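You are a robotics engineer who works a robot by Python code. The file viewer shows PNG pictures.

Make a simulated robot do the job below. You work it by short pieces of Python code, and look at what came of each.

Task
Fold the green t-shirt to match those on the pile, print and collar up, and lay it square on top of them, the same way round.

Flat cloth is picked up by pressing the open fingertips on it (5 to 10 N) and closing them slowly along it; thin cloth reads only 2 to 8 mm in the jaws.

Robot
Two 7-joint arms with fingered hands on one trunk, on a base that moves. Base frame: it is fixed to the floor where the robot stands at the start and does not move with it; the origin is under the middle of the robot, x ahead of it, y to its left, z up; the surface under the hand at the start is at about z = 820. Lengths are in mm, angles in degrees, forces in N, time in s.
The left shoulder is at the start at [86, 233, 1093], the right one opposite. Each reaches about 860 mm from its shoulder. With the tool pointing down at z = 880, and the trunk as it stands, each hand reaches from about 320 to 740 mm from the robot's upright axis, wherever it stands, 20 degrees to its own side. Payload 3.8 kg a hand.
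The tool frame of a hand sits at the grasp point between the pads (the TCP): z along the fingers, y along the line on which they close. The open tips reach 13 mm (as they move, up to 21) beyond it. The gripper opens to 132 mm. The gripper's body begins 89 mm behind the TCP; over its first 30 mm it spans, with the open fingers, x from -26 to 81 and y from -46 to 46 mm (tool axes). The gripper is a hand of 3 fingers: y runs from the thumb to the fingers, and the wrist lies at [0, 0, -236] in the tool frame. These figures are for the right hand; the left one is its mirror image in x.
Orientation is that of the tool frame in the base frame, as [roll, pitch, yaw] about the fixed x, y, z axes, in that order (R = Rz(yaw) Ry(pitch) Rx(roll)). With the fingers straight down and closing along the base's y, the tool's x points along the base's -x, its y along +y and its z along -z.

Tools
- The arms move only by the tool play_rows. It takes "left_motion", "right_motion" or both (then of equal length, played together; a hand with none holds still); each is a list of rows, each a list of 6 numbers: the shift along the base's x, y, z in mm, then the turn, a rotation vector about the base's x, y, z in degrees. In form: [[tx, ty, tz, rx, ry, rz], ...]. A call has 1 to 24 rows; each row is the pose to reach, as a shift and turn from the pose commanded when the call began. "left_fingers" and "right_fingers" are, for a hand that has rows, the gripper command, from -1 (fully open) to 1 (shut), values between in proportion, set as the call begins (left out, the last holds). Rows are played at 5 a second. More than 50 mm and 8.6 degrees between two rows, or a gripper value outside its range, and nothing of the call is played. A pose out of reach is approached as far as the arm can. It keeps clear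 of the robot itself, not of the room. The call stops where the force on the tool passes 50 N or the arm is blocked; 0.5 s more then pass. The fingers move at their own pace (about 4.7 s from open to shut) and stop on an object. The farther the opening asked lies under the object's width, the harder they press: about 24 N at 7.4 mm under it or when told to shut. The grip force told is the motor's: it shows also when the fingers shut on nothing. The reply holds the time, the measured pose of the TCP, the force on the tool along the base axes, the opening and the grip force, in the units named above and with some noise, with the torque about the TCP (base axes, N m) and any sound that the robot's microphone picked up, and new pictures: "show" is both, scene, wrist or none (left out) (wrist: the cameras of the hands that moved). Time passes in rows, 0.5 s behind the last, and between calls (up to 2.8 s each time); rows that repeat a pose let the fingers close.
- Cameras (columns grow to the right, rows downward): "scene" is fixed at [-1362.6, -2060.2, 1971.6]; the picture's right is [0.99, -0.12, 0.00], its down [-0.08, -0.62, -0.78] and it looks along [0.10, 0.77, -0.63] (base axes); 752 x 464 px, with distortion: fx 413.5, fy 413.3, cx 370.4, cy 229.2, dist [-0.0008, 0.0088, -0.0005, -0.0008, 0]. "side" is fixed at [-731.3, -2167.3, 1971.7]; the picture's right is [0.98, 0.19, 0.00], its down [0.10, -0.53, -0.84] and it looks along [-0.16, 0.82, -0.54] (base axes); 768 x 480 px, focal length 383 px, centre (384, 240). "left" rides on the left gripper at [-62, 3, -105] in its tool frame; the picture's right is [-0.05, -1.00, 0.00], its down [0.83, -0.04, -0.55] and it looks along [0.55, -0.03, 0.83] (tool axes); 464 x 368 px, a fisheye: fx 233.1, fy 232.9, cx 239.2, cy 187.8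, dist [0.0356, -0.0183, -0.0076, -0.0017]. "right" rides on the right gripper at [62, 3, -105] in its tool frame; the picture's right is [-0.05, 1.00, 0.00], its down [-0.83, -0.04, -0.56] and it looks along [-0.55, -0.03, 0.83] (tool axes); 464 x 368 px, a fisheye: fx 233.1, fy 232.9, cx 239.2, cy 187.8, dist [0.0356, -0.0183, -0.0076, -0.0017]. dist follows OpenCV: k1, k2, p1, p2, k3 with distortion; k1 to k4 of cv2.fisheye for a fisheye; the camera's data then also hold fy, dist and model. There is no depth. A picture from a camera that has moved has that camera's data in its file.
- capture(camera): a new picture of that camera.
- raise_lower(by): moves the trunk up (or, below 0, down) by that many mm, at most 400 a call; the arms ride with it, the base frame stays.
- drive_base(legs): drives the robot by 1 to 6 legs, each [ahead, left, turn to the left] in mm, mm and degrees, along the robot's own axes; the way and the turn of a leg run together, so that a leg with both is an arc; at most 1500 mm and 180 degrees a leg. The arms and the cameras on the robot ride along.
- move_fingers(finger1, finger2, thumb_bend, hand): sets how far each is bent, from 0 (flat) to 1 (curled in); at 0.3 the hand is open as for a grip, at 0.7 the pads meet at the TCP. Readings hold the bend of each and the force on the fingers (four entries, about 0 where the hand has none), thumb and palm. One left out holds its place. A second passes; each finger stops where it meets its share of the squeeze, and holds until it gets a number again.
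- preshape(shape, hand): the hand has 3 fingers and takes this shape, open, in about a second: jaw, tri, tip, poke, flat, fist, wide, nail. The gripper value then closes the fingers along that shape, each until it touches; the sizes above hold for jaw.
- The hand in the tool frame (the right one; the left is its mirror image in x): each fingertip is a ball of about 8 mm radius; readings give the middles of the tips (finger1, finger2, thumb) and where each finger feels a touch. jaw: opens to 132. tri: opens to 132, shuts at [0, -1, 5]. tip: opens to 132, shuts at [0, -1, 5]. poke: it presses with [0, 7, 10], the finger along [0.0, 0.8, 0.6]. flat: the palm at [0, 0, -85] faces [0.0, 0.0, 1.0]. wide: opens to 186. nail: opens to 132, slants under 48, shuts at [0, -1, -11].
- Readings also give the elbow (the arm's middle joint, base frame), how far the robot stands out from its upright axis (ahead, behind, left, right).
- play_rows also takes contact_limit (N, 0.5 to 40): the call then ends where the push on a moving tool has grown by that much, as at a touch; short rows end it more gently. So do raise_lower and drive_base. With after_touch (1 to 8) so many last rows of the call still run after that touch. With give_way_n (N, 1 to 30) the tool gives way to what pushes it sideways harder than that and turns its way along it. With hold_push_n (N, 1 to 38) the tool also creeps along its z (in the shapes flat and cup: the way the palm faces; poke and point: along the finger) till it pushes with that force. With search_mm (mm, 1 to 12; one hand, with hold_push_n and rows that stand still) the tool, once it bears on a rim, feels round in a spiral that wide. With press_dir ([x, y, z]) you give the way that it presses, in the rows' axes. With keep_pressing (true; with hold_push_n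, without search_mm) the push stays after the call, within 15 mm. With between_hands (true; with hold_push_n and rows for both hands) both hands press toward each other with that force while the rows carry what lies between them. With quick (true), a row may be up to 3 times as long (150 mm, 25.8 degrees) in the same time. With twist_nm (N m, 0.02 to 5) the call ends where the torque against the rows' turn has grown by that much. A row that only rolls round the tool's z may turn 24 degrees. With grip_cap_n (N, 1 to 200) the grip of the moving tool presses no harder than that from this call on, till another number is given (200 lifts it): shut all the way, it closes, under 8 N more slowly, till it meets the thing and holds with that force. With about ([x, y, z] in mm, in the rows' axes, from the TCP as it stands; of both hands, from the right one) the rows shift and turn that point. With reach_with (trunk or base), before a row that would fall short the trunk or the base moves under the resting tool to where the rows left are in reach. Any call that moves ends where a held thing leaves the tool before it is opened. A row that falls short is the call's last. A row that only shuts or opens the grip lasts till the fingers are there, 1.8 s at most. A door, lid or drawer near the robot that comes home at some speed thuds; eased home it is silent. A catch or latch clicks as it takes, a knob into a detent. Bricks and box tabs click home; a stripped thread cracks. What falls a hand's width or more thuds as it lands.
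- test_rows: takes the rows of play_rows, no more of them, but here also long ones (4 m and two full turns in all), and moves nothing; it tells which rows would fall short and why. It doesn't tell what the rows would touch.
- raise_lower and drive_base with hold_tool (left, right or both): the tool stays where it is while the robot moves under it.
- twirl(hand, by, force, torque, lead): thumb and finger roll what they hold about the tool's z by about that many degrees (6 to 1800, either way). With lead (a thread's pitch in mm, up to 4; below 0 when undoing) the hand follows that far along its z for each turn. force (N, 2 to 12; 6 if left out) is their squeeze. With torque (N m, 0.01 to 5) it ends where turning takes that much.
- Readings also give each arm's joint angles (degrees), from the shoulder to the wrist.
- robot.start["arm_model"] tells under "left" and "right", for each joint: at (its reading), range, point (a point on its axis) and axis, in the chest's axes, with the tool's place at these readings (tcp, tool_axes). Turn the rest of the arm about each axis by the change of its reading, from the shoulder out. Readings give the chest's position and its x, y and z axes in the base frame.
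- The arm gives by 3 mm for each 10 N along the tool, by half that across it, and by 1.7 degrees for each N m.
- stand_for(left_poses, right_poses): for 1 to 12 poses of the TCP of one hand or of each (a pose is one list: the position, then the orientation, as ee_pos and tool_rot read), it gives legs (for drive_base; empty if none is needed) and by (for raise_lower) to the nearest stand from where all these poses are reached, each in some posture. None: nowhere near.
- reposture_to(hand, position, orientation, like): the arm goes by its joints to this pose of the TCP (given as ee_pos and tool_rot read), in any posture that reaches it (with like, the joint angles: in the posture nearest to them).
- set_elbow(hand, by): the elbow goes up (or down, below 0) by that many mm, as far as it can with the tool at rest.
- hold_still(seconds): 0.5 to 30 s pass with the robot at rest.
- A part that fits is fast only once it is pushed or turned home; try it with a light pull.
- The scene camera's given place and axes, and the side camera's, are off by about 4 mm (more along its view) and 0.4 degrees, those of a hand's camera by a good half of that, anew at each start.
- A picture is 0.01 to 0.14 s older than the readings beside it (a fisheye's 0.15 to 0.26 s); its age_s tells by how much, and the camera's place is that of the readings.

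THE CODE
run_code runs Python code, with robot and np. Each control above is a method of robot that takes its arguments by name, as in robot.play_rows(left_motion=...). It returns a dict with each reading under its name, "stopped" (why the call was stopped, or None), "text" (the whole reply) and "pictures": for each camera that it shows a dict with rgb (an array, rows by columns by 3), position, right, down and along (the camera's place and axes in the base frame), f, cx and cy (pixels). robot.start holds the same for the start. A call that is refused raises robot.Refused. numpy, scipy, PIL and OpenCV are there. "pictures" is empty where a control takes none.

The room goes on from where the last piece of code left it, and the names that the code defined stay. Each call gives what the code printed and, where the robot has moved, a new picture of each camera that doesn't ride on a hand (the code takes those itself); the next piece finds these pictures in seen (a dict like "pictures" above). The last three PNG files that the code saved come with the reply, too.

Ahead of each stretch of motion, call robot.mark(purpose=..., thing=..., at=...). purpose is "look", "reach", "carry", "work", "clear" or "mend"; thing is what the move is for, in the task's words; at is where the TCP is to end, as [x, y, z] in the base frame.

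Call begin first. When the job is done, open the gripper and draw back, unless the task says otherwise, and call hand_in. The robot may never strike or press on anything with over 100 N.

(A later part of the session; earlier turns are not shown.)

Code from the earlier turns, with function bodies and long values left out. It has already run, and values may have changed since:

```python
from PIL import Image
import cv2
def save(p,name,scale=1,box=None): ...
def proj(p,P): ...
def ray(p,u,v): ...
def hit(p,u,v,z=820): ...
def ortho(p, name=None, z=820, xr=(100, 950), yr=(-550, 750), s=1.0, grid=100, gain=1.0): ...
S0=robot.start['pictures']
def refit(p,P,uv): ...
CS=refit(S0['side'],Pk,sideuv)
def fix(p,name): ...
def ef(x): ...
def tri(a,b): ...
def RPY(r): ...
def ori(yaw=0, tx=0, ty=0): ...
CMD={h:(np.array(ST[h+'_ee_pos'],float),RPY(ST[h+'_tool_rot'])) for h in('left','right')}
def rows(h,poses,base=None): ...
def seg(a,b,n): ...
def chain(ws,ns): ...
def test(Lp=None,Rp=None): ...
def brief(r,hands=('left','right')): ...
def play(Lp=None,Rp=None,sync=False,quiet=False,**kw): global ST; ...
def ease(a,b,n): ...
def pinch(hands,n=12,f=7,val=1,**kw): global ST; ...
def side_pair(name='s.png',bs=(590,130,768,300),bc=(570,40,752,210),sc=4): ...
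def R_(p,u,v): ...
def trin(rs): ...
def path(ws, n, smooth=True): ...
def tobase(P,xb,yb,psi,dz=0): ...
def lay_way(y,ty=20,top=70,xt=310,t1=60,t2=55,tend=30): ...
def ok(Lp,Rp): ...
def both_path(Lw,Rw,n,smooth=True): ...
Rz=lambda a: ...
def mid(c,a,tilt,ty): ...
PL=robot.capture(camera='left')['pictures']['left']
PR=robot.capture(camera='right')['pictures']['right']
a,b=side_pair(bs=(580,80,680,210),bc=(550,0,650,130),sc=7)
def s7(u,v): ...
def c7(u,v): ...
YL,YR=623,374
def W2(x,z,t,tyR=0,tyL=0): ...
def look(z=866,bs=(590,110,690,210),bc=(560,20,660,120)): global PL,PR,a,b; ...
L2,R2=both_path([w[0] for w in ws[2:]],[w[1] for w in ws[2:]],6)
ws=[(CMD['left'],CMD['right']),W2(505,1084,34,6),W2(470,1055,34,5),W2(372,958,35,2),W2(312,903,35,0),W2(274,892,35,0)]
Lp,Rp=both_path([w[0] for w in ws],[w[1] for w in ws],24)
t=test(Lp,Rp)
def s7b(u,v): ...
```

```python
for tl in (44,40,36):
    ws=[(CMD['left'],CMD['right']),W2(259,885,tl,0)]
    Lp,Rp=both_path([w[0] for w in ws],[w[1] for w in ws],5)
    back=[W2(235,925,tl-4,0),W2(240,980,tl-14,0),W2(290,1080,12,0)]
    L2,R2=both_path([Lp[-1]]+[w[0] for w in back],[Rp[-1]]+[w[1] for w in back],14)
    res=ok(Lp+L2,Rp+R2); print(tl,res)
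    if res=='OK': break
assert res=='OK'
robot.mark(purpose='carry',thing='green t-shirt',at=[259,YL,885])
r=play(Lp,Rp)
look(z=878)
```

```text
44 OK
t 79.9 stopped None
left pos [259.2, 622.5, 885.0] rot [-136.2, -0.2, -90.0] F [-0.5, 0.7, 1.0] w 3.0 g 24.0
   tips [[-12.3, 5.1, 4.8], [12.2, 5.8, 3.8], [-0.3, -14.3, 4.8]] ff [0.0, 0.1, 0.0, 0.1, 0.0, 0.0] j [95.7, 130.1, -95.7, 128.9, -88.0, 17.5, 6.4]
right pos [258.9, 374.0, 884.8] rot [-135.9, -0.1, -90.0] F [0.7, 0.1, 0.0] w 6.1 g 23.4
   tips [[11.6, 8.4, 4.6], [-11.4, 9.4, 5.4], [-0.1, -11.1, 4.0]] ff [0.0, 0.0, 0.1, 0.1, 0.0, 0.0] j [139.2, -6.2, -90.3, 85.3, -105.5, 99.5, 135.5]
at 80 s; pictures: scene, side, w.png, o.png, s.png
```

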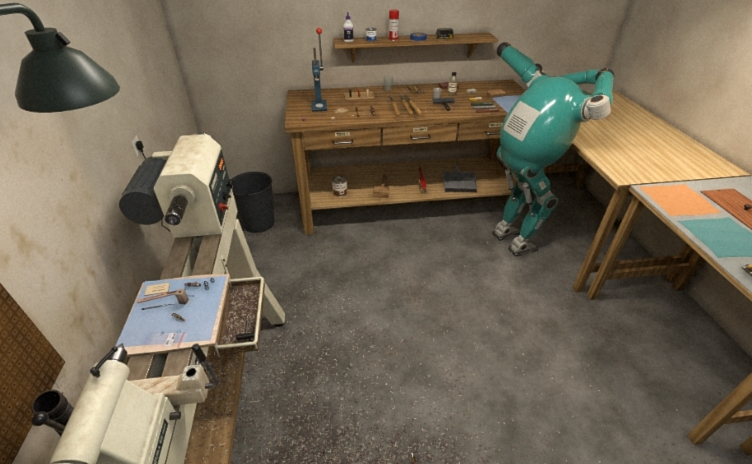

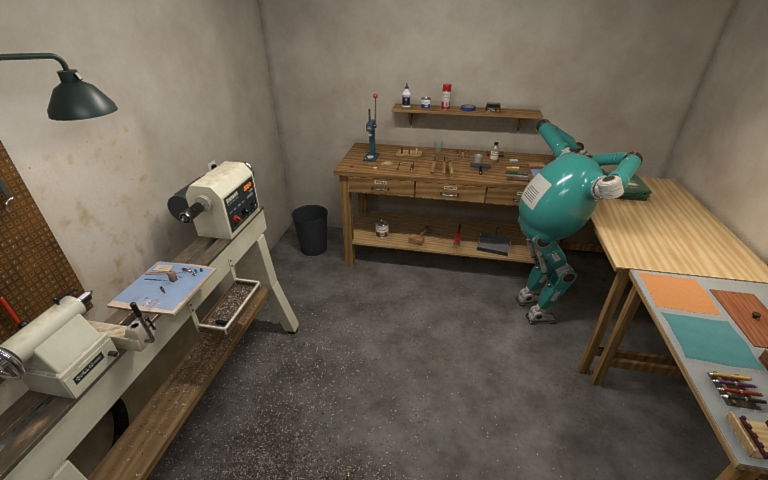

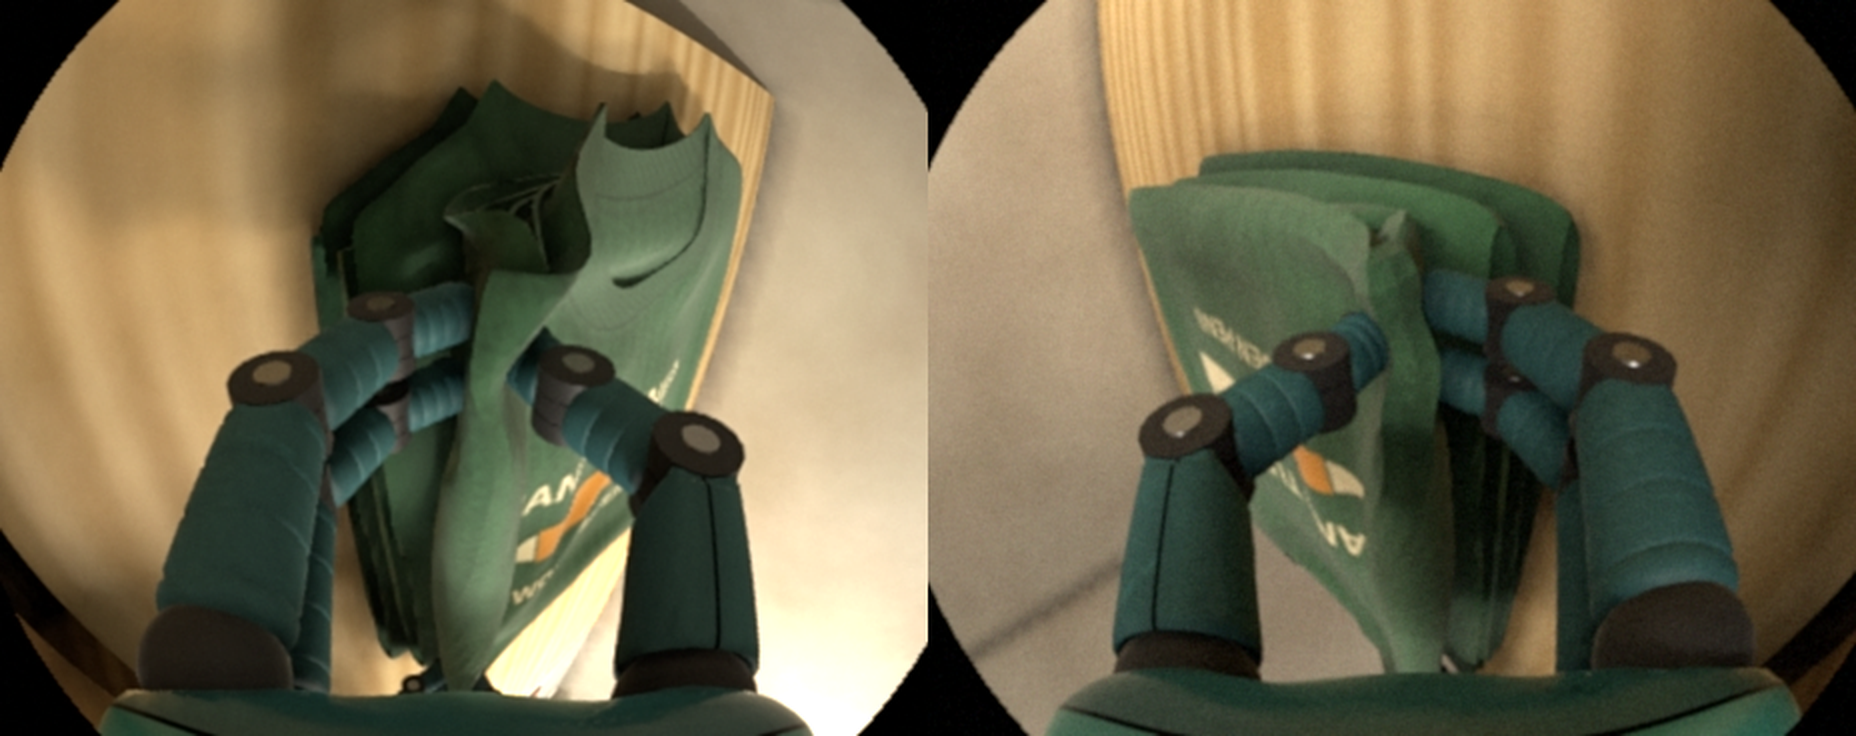

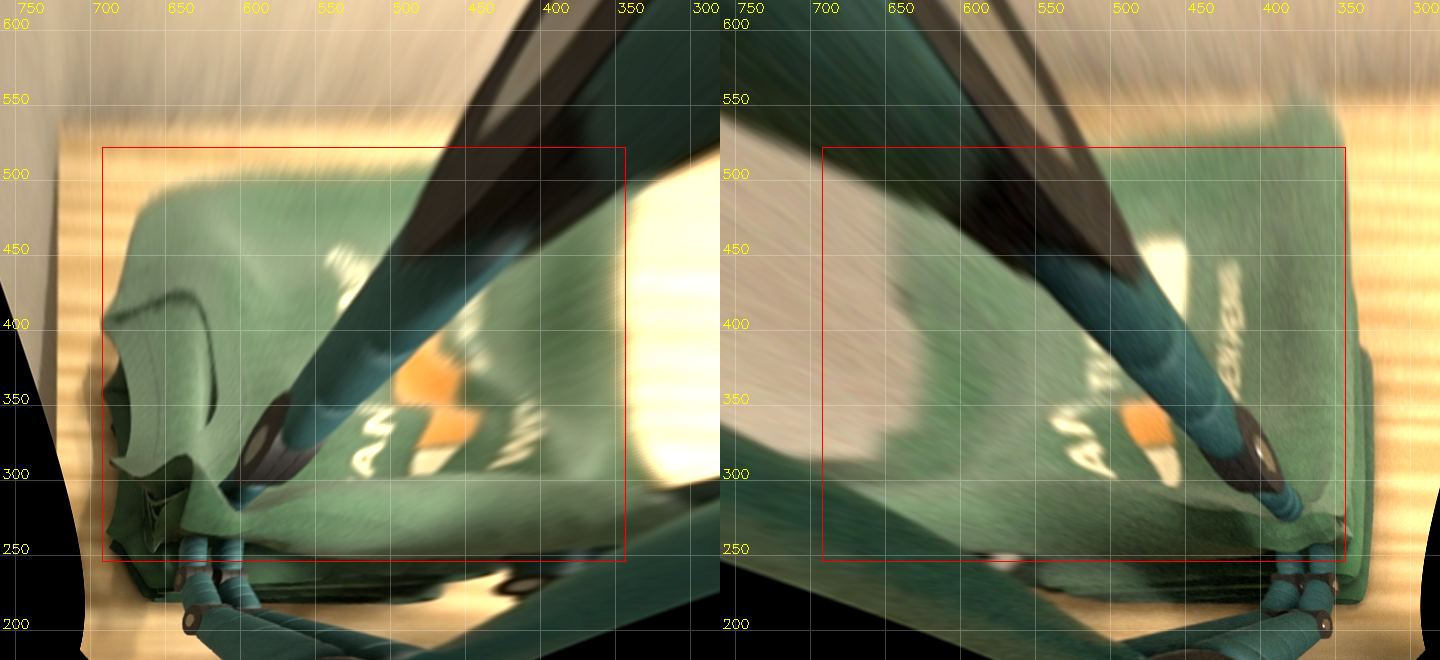

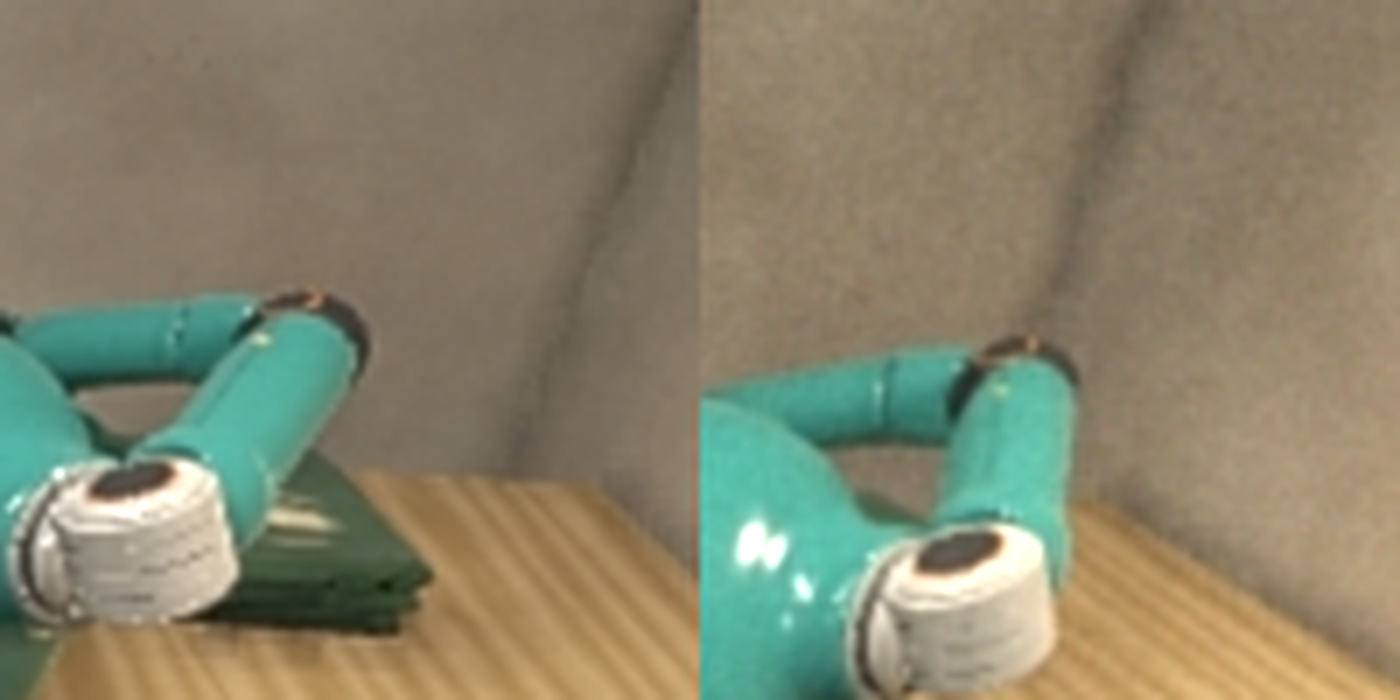

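```python
o=[W2(259,885,44),W2(259,885,44),W2(259,885.5,44),W2(259,886,44),W2(258,887,44),W2(256,889,44),W2(252,892,44)]
back=[o[-1],W2(228,918,41,0),W2(228,975,30,0),W2(300,1085,12,0)]
L2,R2=both_path([w[0] for w in back],[w[1] for w in back],16)
Lp=[w[0] for w in o]+L2; Rp=[w[1] for w in o]+R2
t=test(Lp,Rp); assert 'every row' in t['text']
robot.mark(purpose='clear',thing='green t-shirt',at=[300,YL,1085])
r=play(Lp,Rp,left_fingers=0.2,right_fingers=0.2)
look(z=876)
```

```text
every row is in reach
t 85.8 stopped None
left pos [300.0, 622.3, 1085.1] rot [-168.1, -0.1, -90.2] F [-0.4, 0.0, 0.3] w 53.2 g 0.0
   tips [[-12.0, 34.7, 6.1], [11.9, 35.1, 5.1], [0.4, -35.8, 4.6]] ff [0.1, 0.0, 0.0, 0.0, 0.0, 0.0] j [108.2, 100.2, -51.2, 92.9, -74.6, 104.4, 8.9]
right pos [300.5, 373.6, 1085.3] rot [-168.0, 0.1, -89.9] F [0.7, 0.4, -0.2] w 53.5 g 0.0
   tips [[12.4, 33.8, 4.8], [-12.2, 34.3, 4.1], [-0.2, -35.7, 4.4]] ff [0.0, 0.1, 0.0, 0.1, 0.0, 0.1] j [148.3, 10.6, -71.0, 61.2, -76.6, 103.4, 100.1]
at 86 s; pictures: scene, side, w.png, o.png, s.png
```

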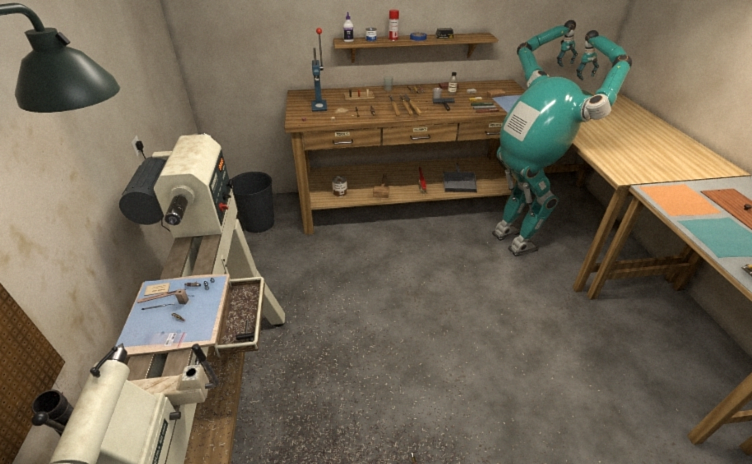

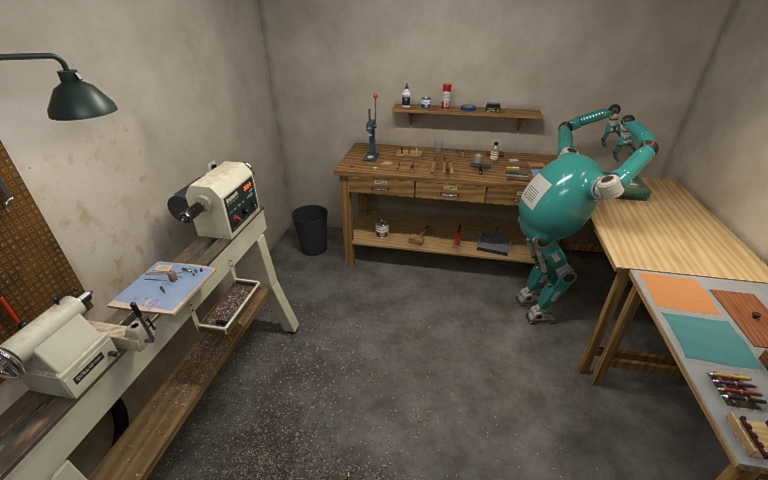

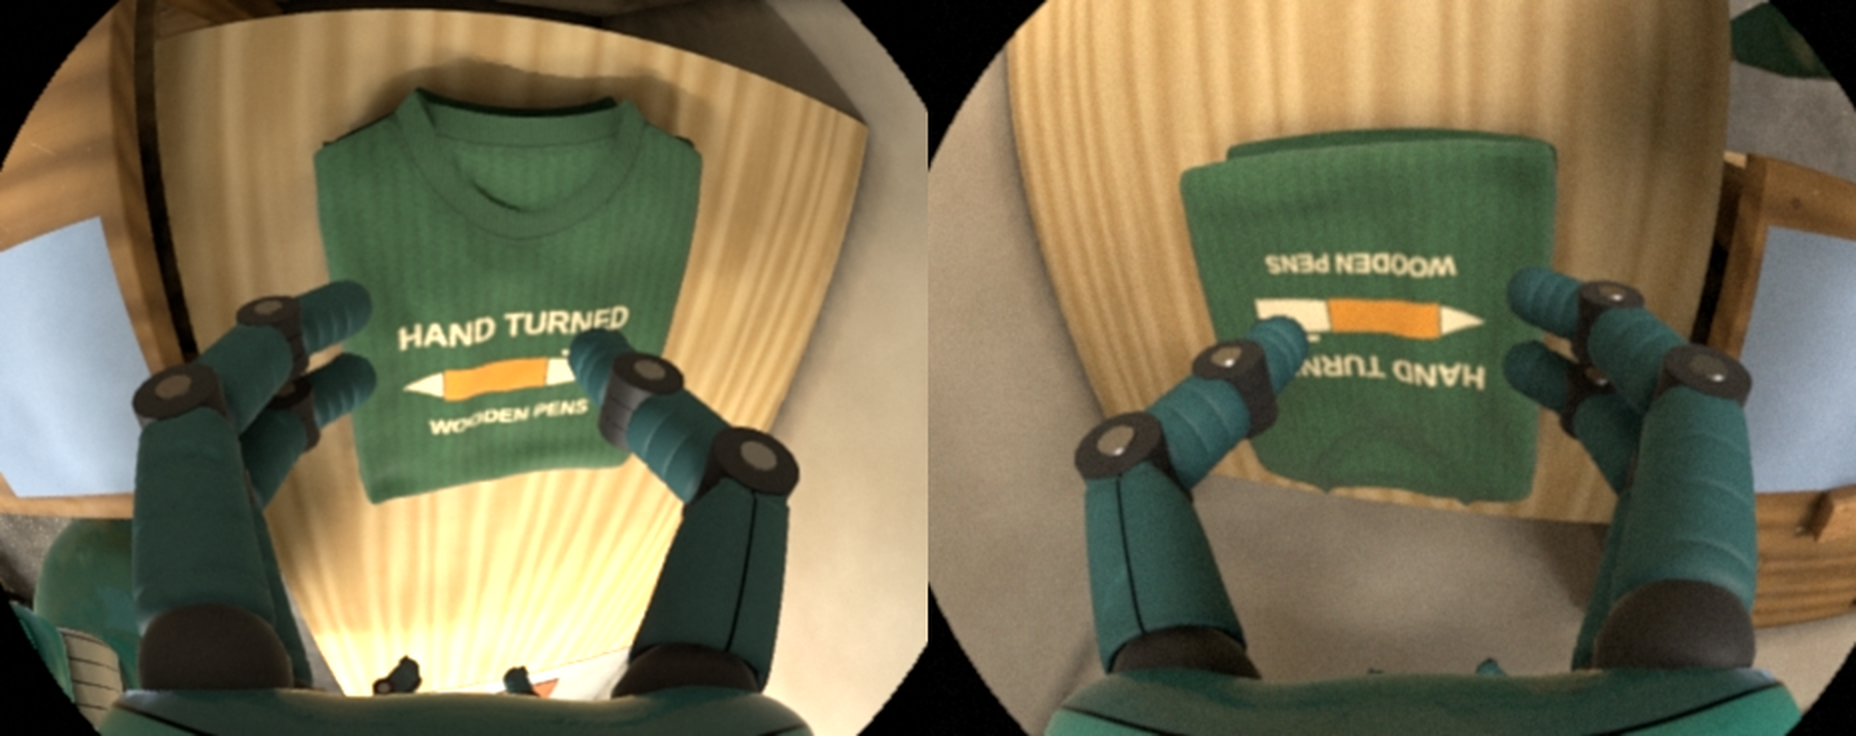

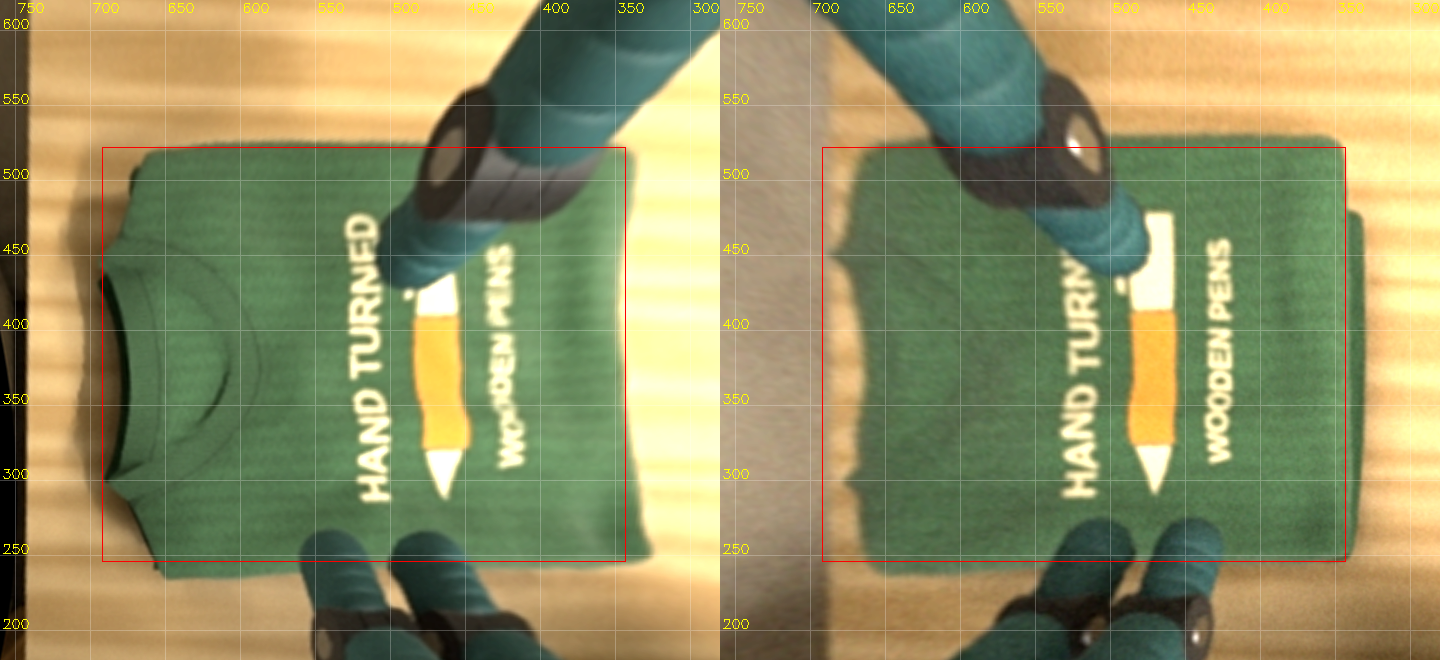

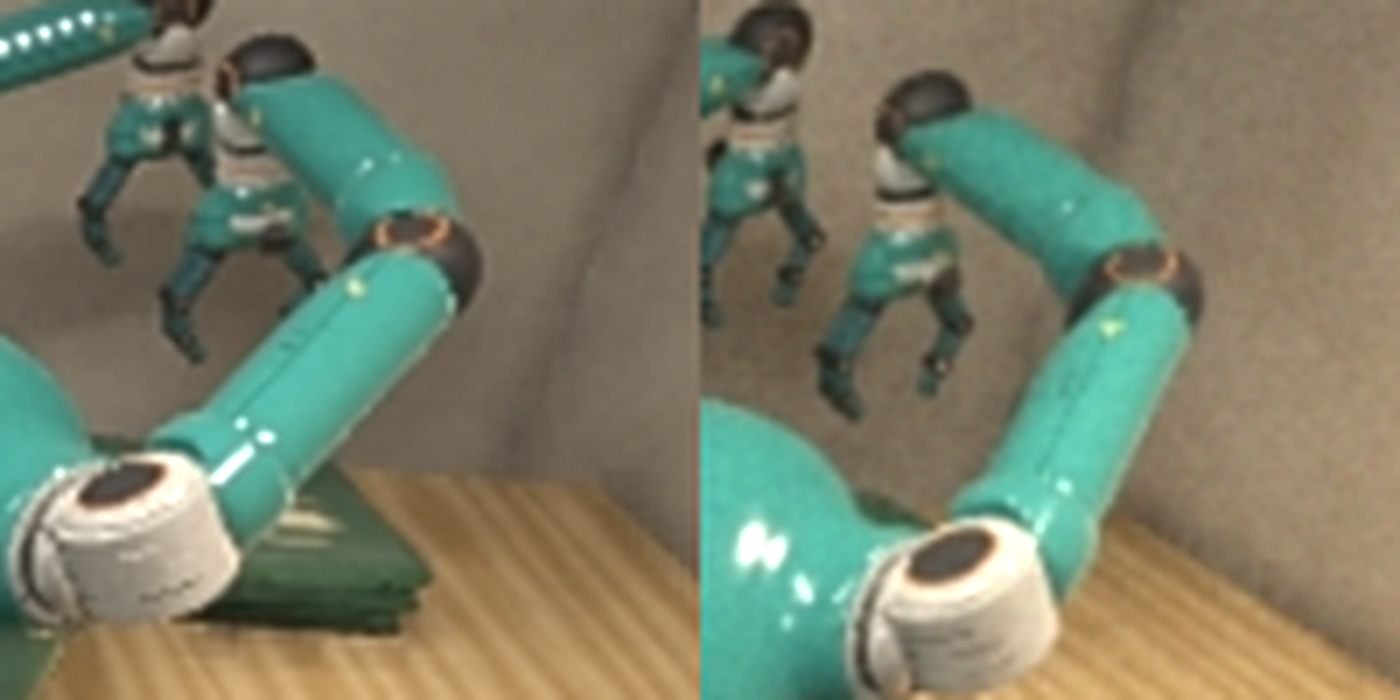

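```python
def l2(u,v): return R_(PL,u/2,v/2)
def r2(u,v): return R_(PR,(u-928)/2,v/2)
for n,p,q in [('collar near',(417,90),(1468,505)),('collar far',(628,100),(1326,492)),('shoulder near',(316,153),(1527,497)),('fold near',(374,502),(1553,146)),('pen tip',(402,388),(1485,321)),('pen band',(546,372),(1331,315))]:
    print(n,trin([l2(*p),r2(*q)]))
print('fold far',hit(PR,(1184-928)/2,174/2,878).round(),'shoulder far',hit(PL,701/2,152/2,870).round())
print('dark patch at floor/knee height',hit(PR,(1780-928)/2,45/2,0).round(),hit(PR,(1780-928)/2,45/2,420).round())
out=[]
for nm,now in(('side',a),('scene',b)):
    d=np.abs(cv2.GaussianBlur(now['rgb'],(3,3),0).astype(int)-cv2.GaussianBlur(S0[nm]['rgb'],(3,3),0).astype(int)).max(-1)
    out.append(cv2.resize(np.clip(d*4,0,255).astype(np.uint8),(768,480)))
Image.fromarray(np.hstack(out)).save('d.png')
Image.fromarray(np.clip(PR['rgb']*1.8,0,255).astype(np.uint8)).crop((344,0,464,120)).resize((720,720),Image.LANCZOS).save('e.png')
```

```text
collar near (array([299. , 688.9, 866.6]), [2.3, 2.3])
collar far (array([452.3, 694.4, 868.5]), [1.5, 1.5])
shoulder near (array([238.2, 651. , 881.6]), [1.2, 1.2])
fold near (array([250.7, 340.6, 887.7]), [1.4, 1.4])
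pen tip (array([287.9, 467.4, 881.7]), [1.2, 1.2])
pen band (array([408.9, 470.2, 879. ]), [0.3, 0.3])
fold far [520. 348. 878.] shoulder far [523. 664. 870.]
dark patch at floor/knee height [-428.   58.    0.] [-179.  148.  420.]
at 86 s; pictures: d.png, e.png
```

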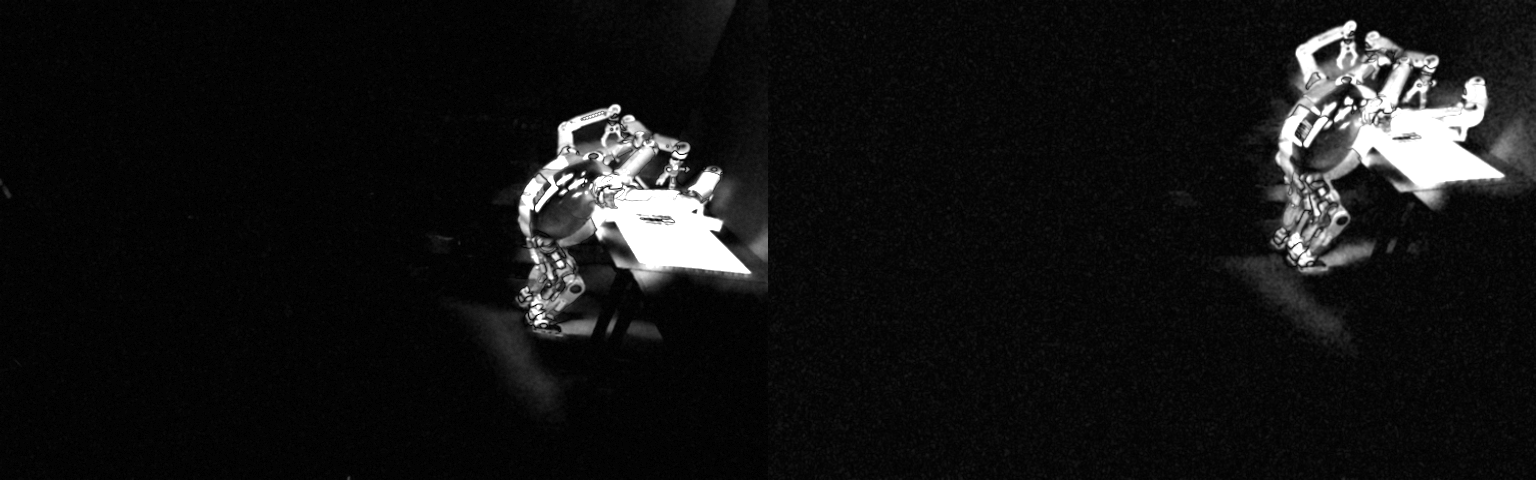

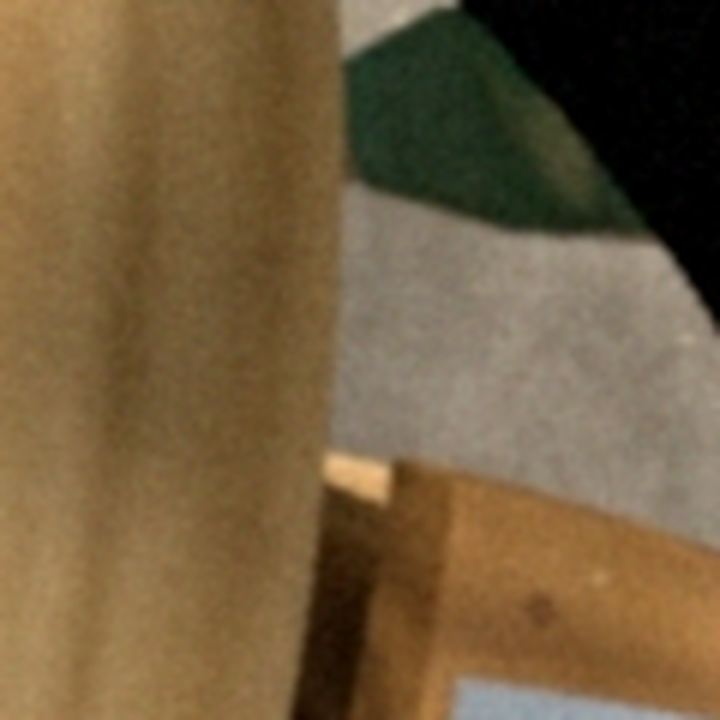

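```python
ws=[(CMD['left'],CMD['right']),W2(290,1130,16,0)]
Lp,Rp=both_path([w[0] for w in ws],[w[1] for w in ws],12)
t=test(Lp,Rp); assert 'every row' in t['text']
robot.mark(purpose='clear',thing='green t-shirt',at=[290,YL,1130])
r=play(Lp,Rp,left_fingers=-1,right_fingers=-1)
look(z=878)
```

```text
every row is in reach
t 88.5 stopped None
left pos [289.7, 623.1, 1129.7] rot [-164.3, -0.2, -90.0] F [-0.4, 0.1, 0.1] w 132.0 g 0.0
   tips [[-11.4, 74.5, 6.4], [11.6, 74.0, 5.0], [-0.6, -75.4, 4.0]] ff [0.0, 0.0, 0.1, 0.0, 0.1, 0.0] j [111.9, 100.8, -47.6, 90.9, -74.3, 108.2, 8.8]
right pos [290.4, 373.9, 1130.2] rot [-164.2, 0.0, -89.9] F [0.3, 0.4, -0.4] w 131.4 g 0.1
   tips [[12.7, 74.1, 4.7], [-12.6, 74.1, 4.4], [-0.7, -74.8, 3.8]] ff [0.1, 0.1, 0.0, 0.1, 0.1, 0.0] j [154.1, 9.1, -70.2, 56.4, -76.5, 107.0, 98.1]
at 88 s; pictures: scene, side, w.png, o.png, s.png
```

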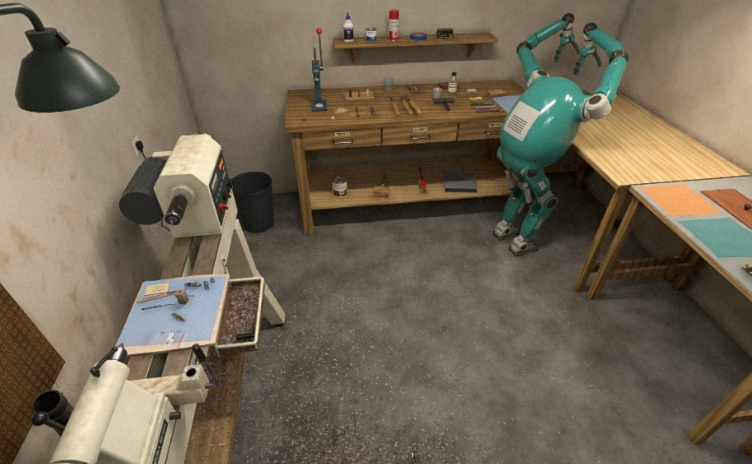

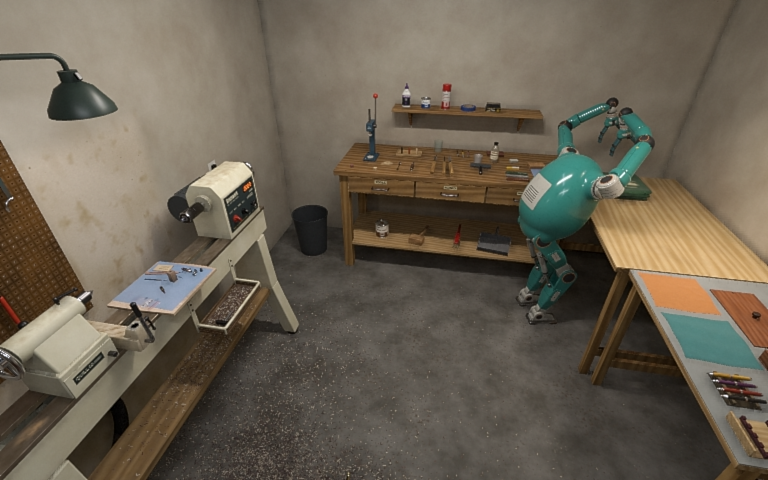

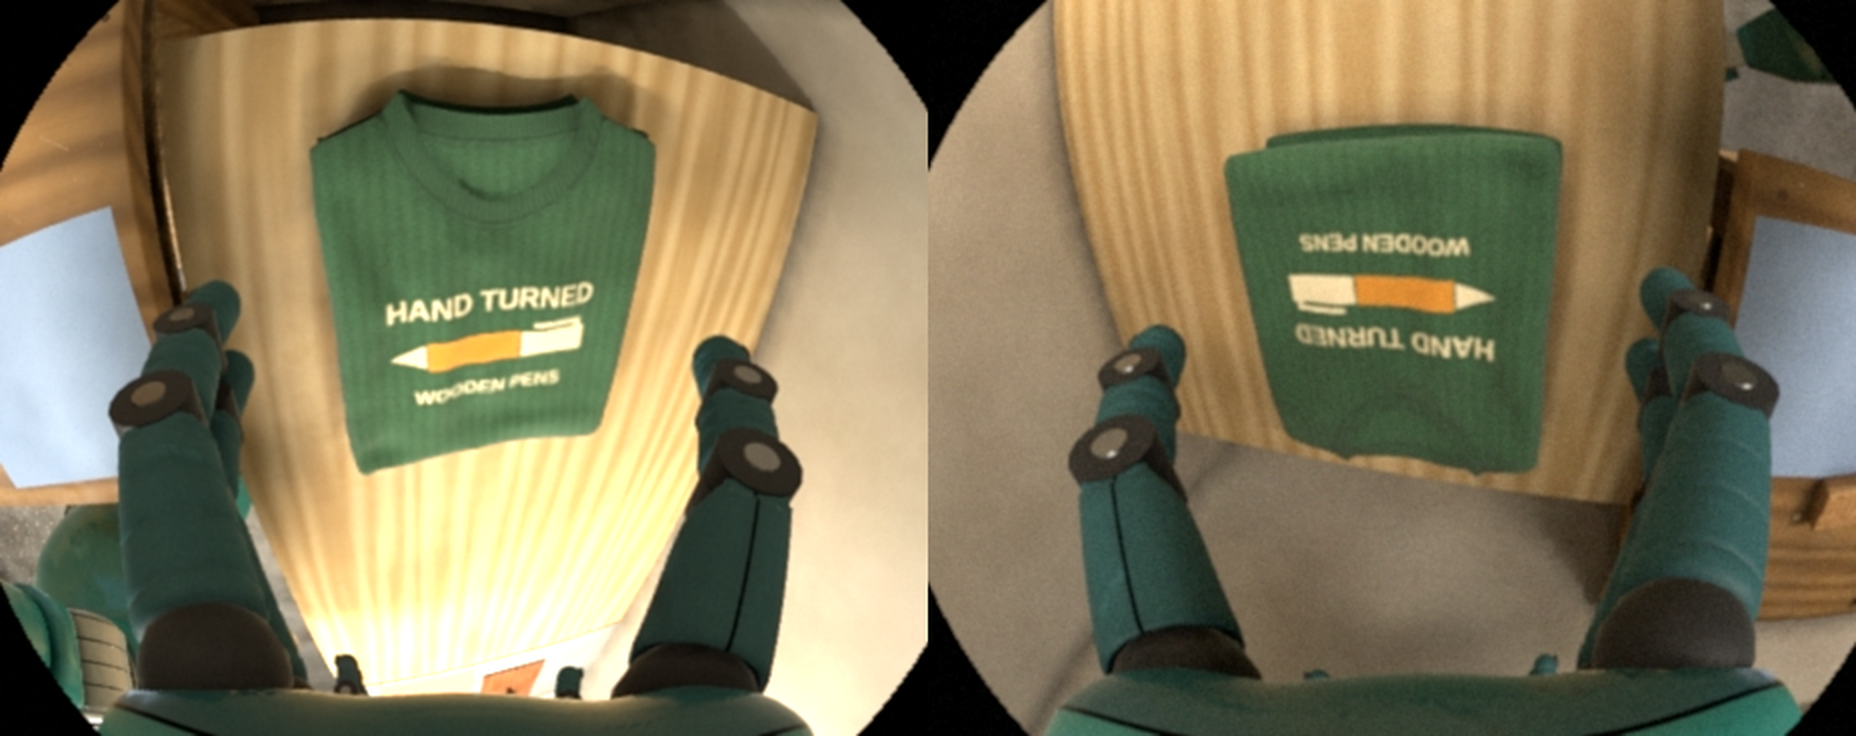

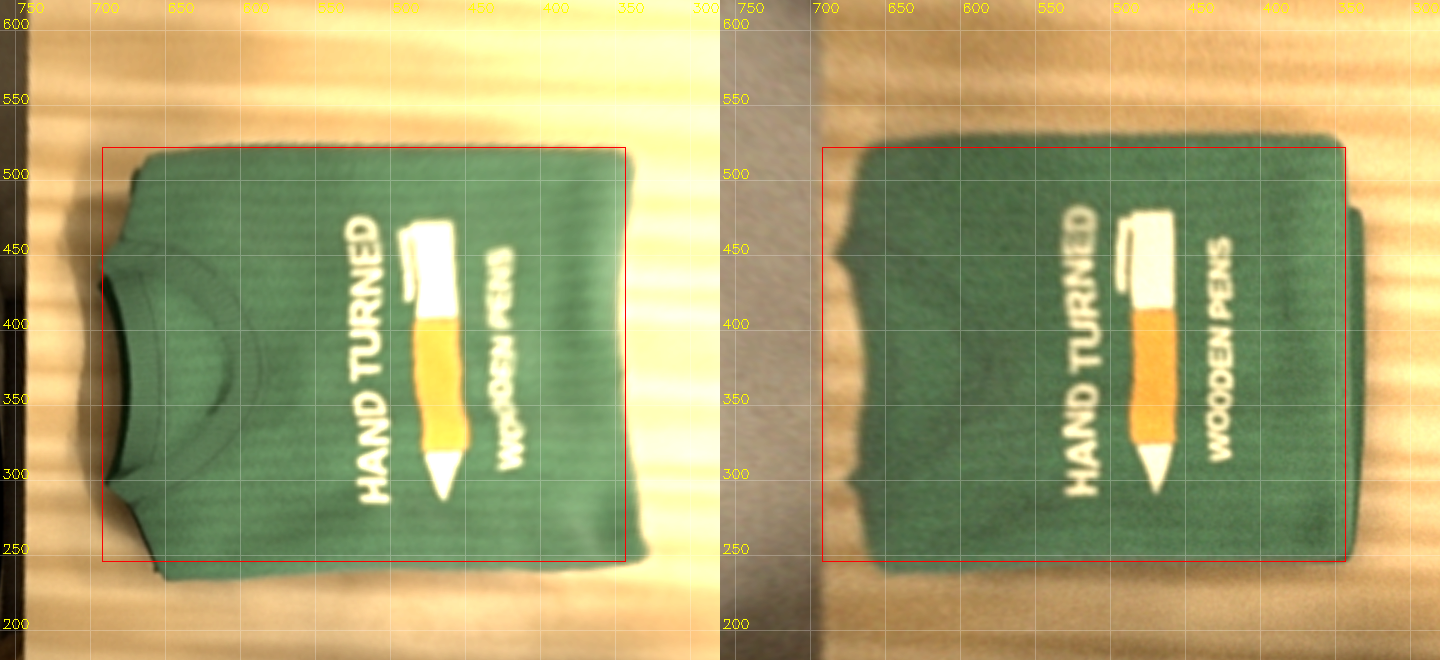

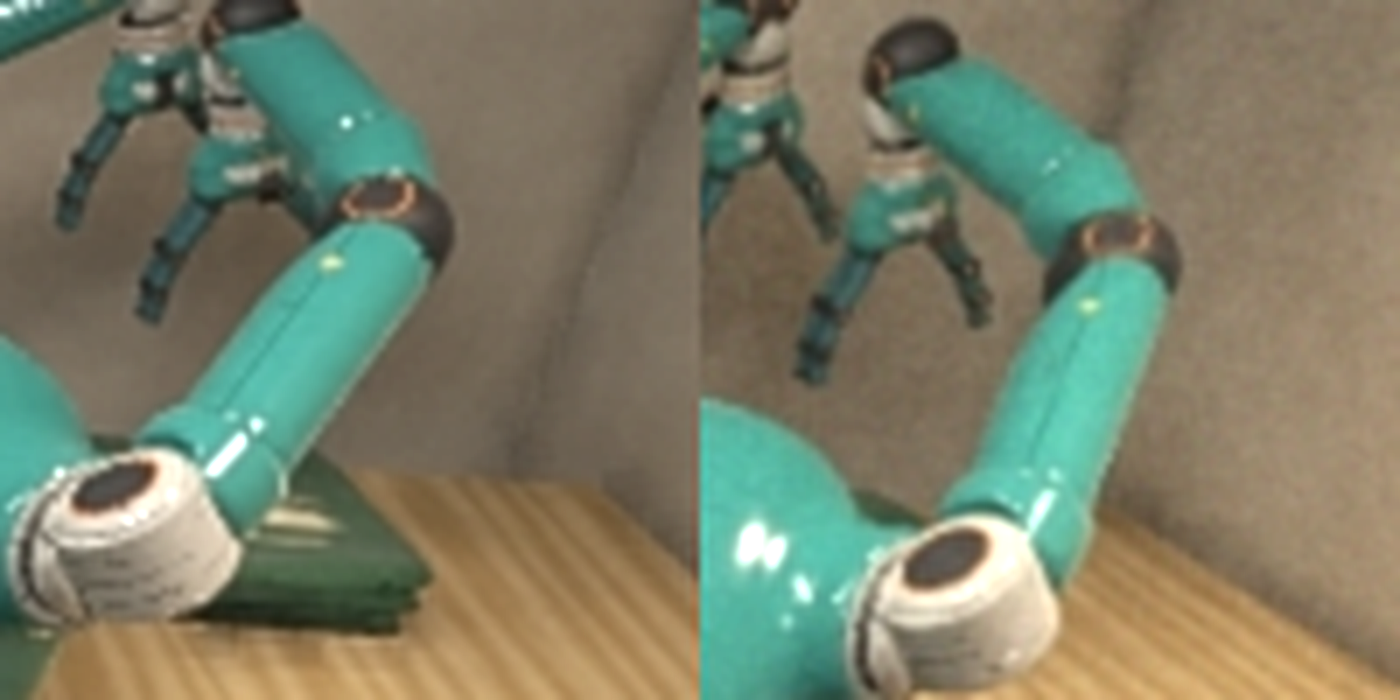

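Request:
hand_in()

```text
Handed in.
```

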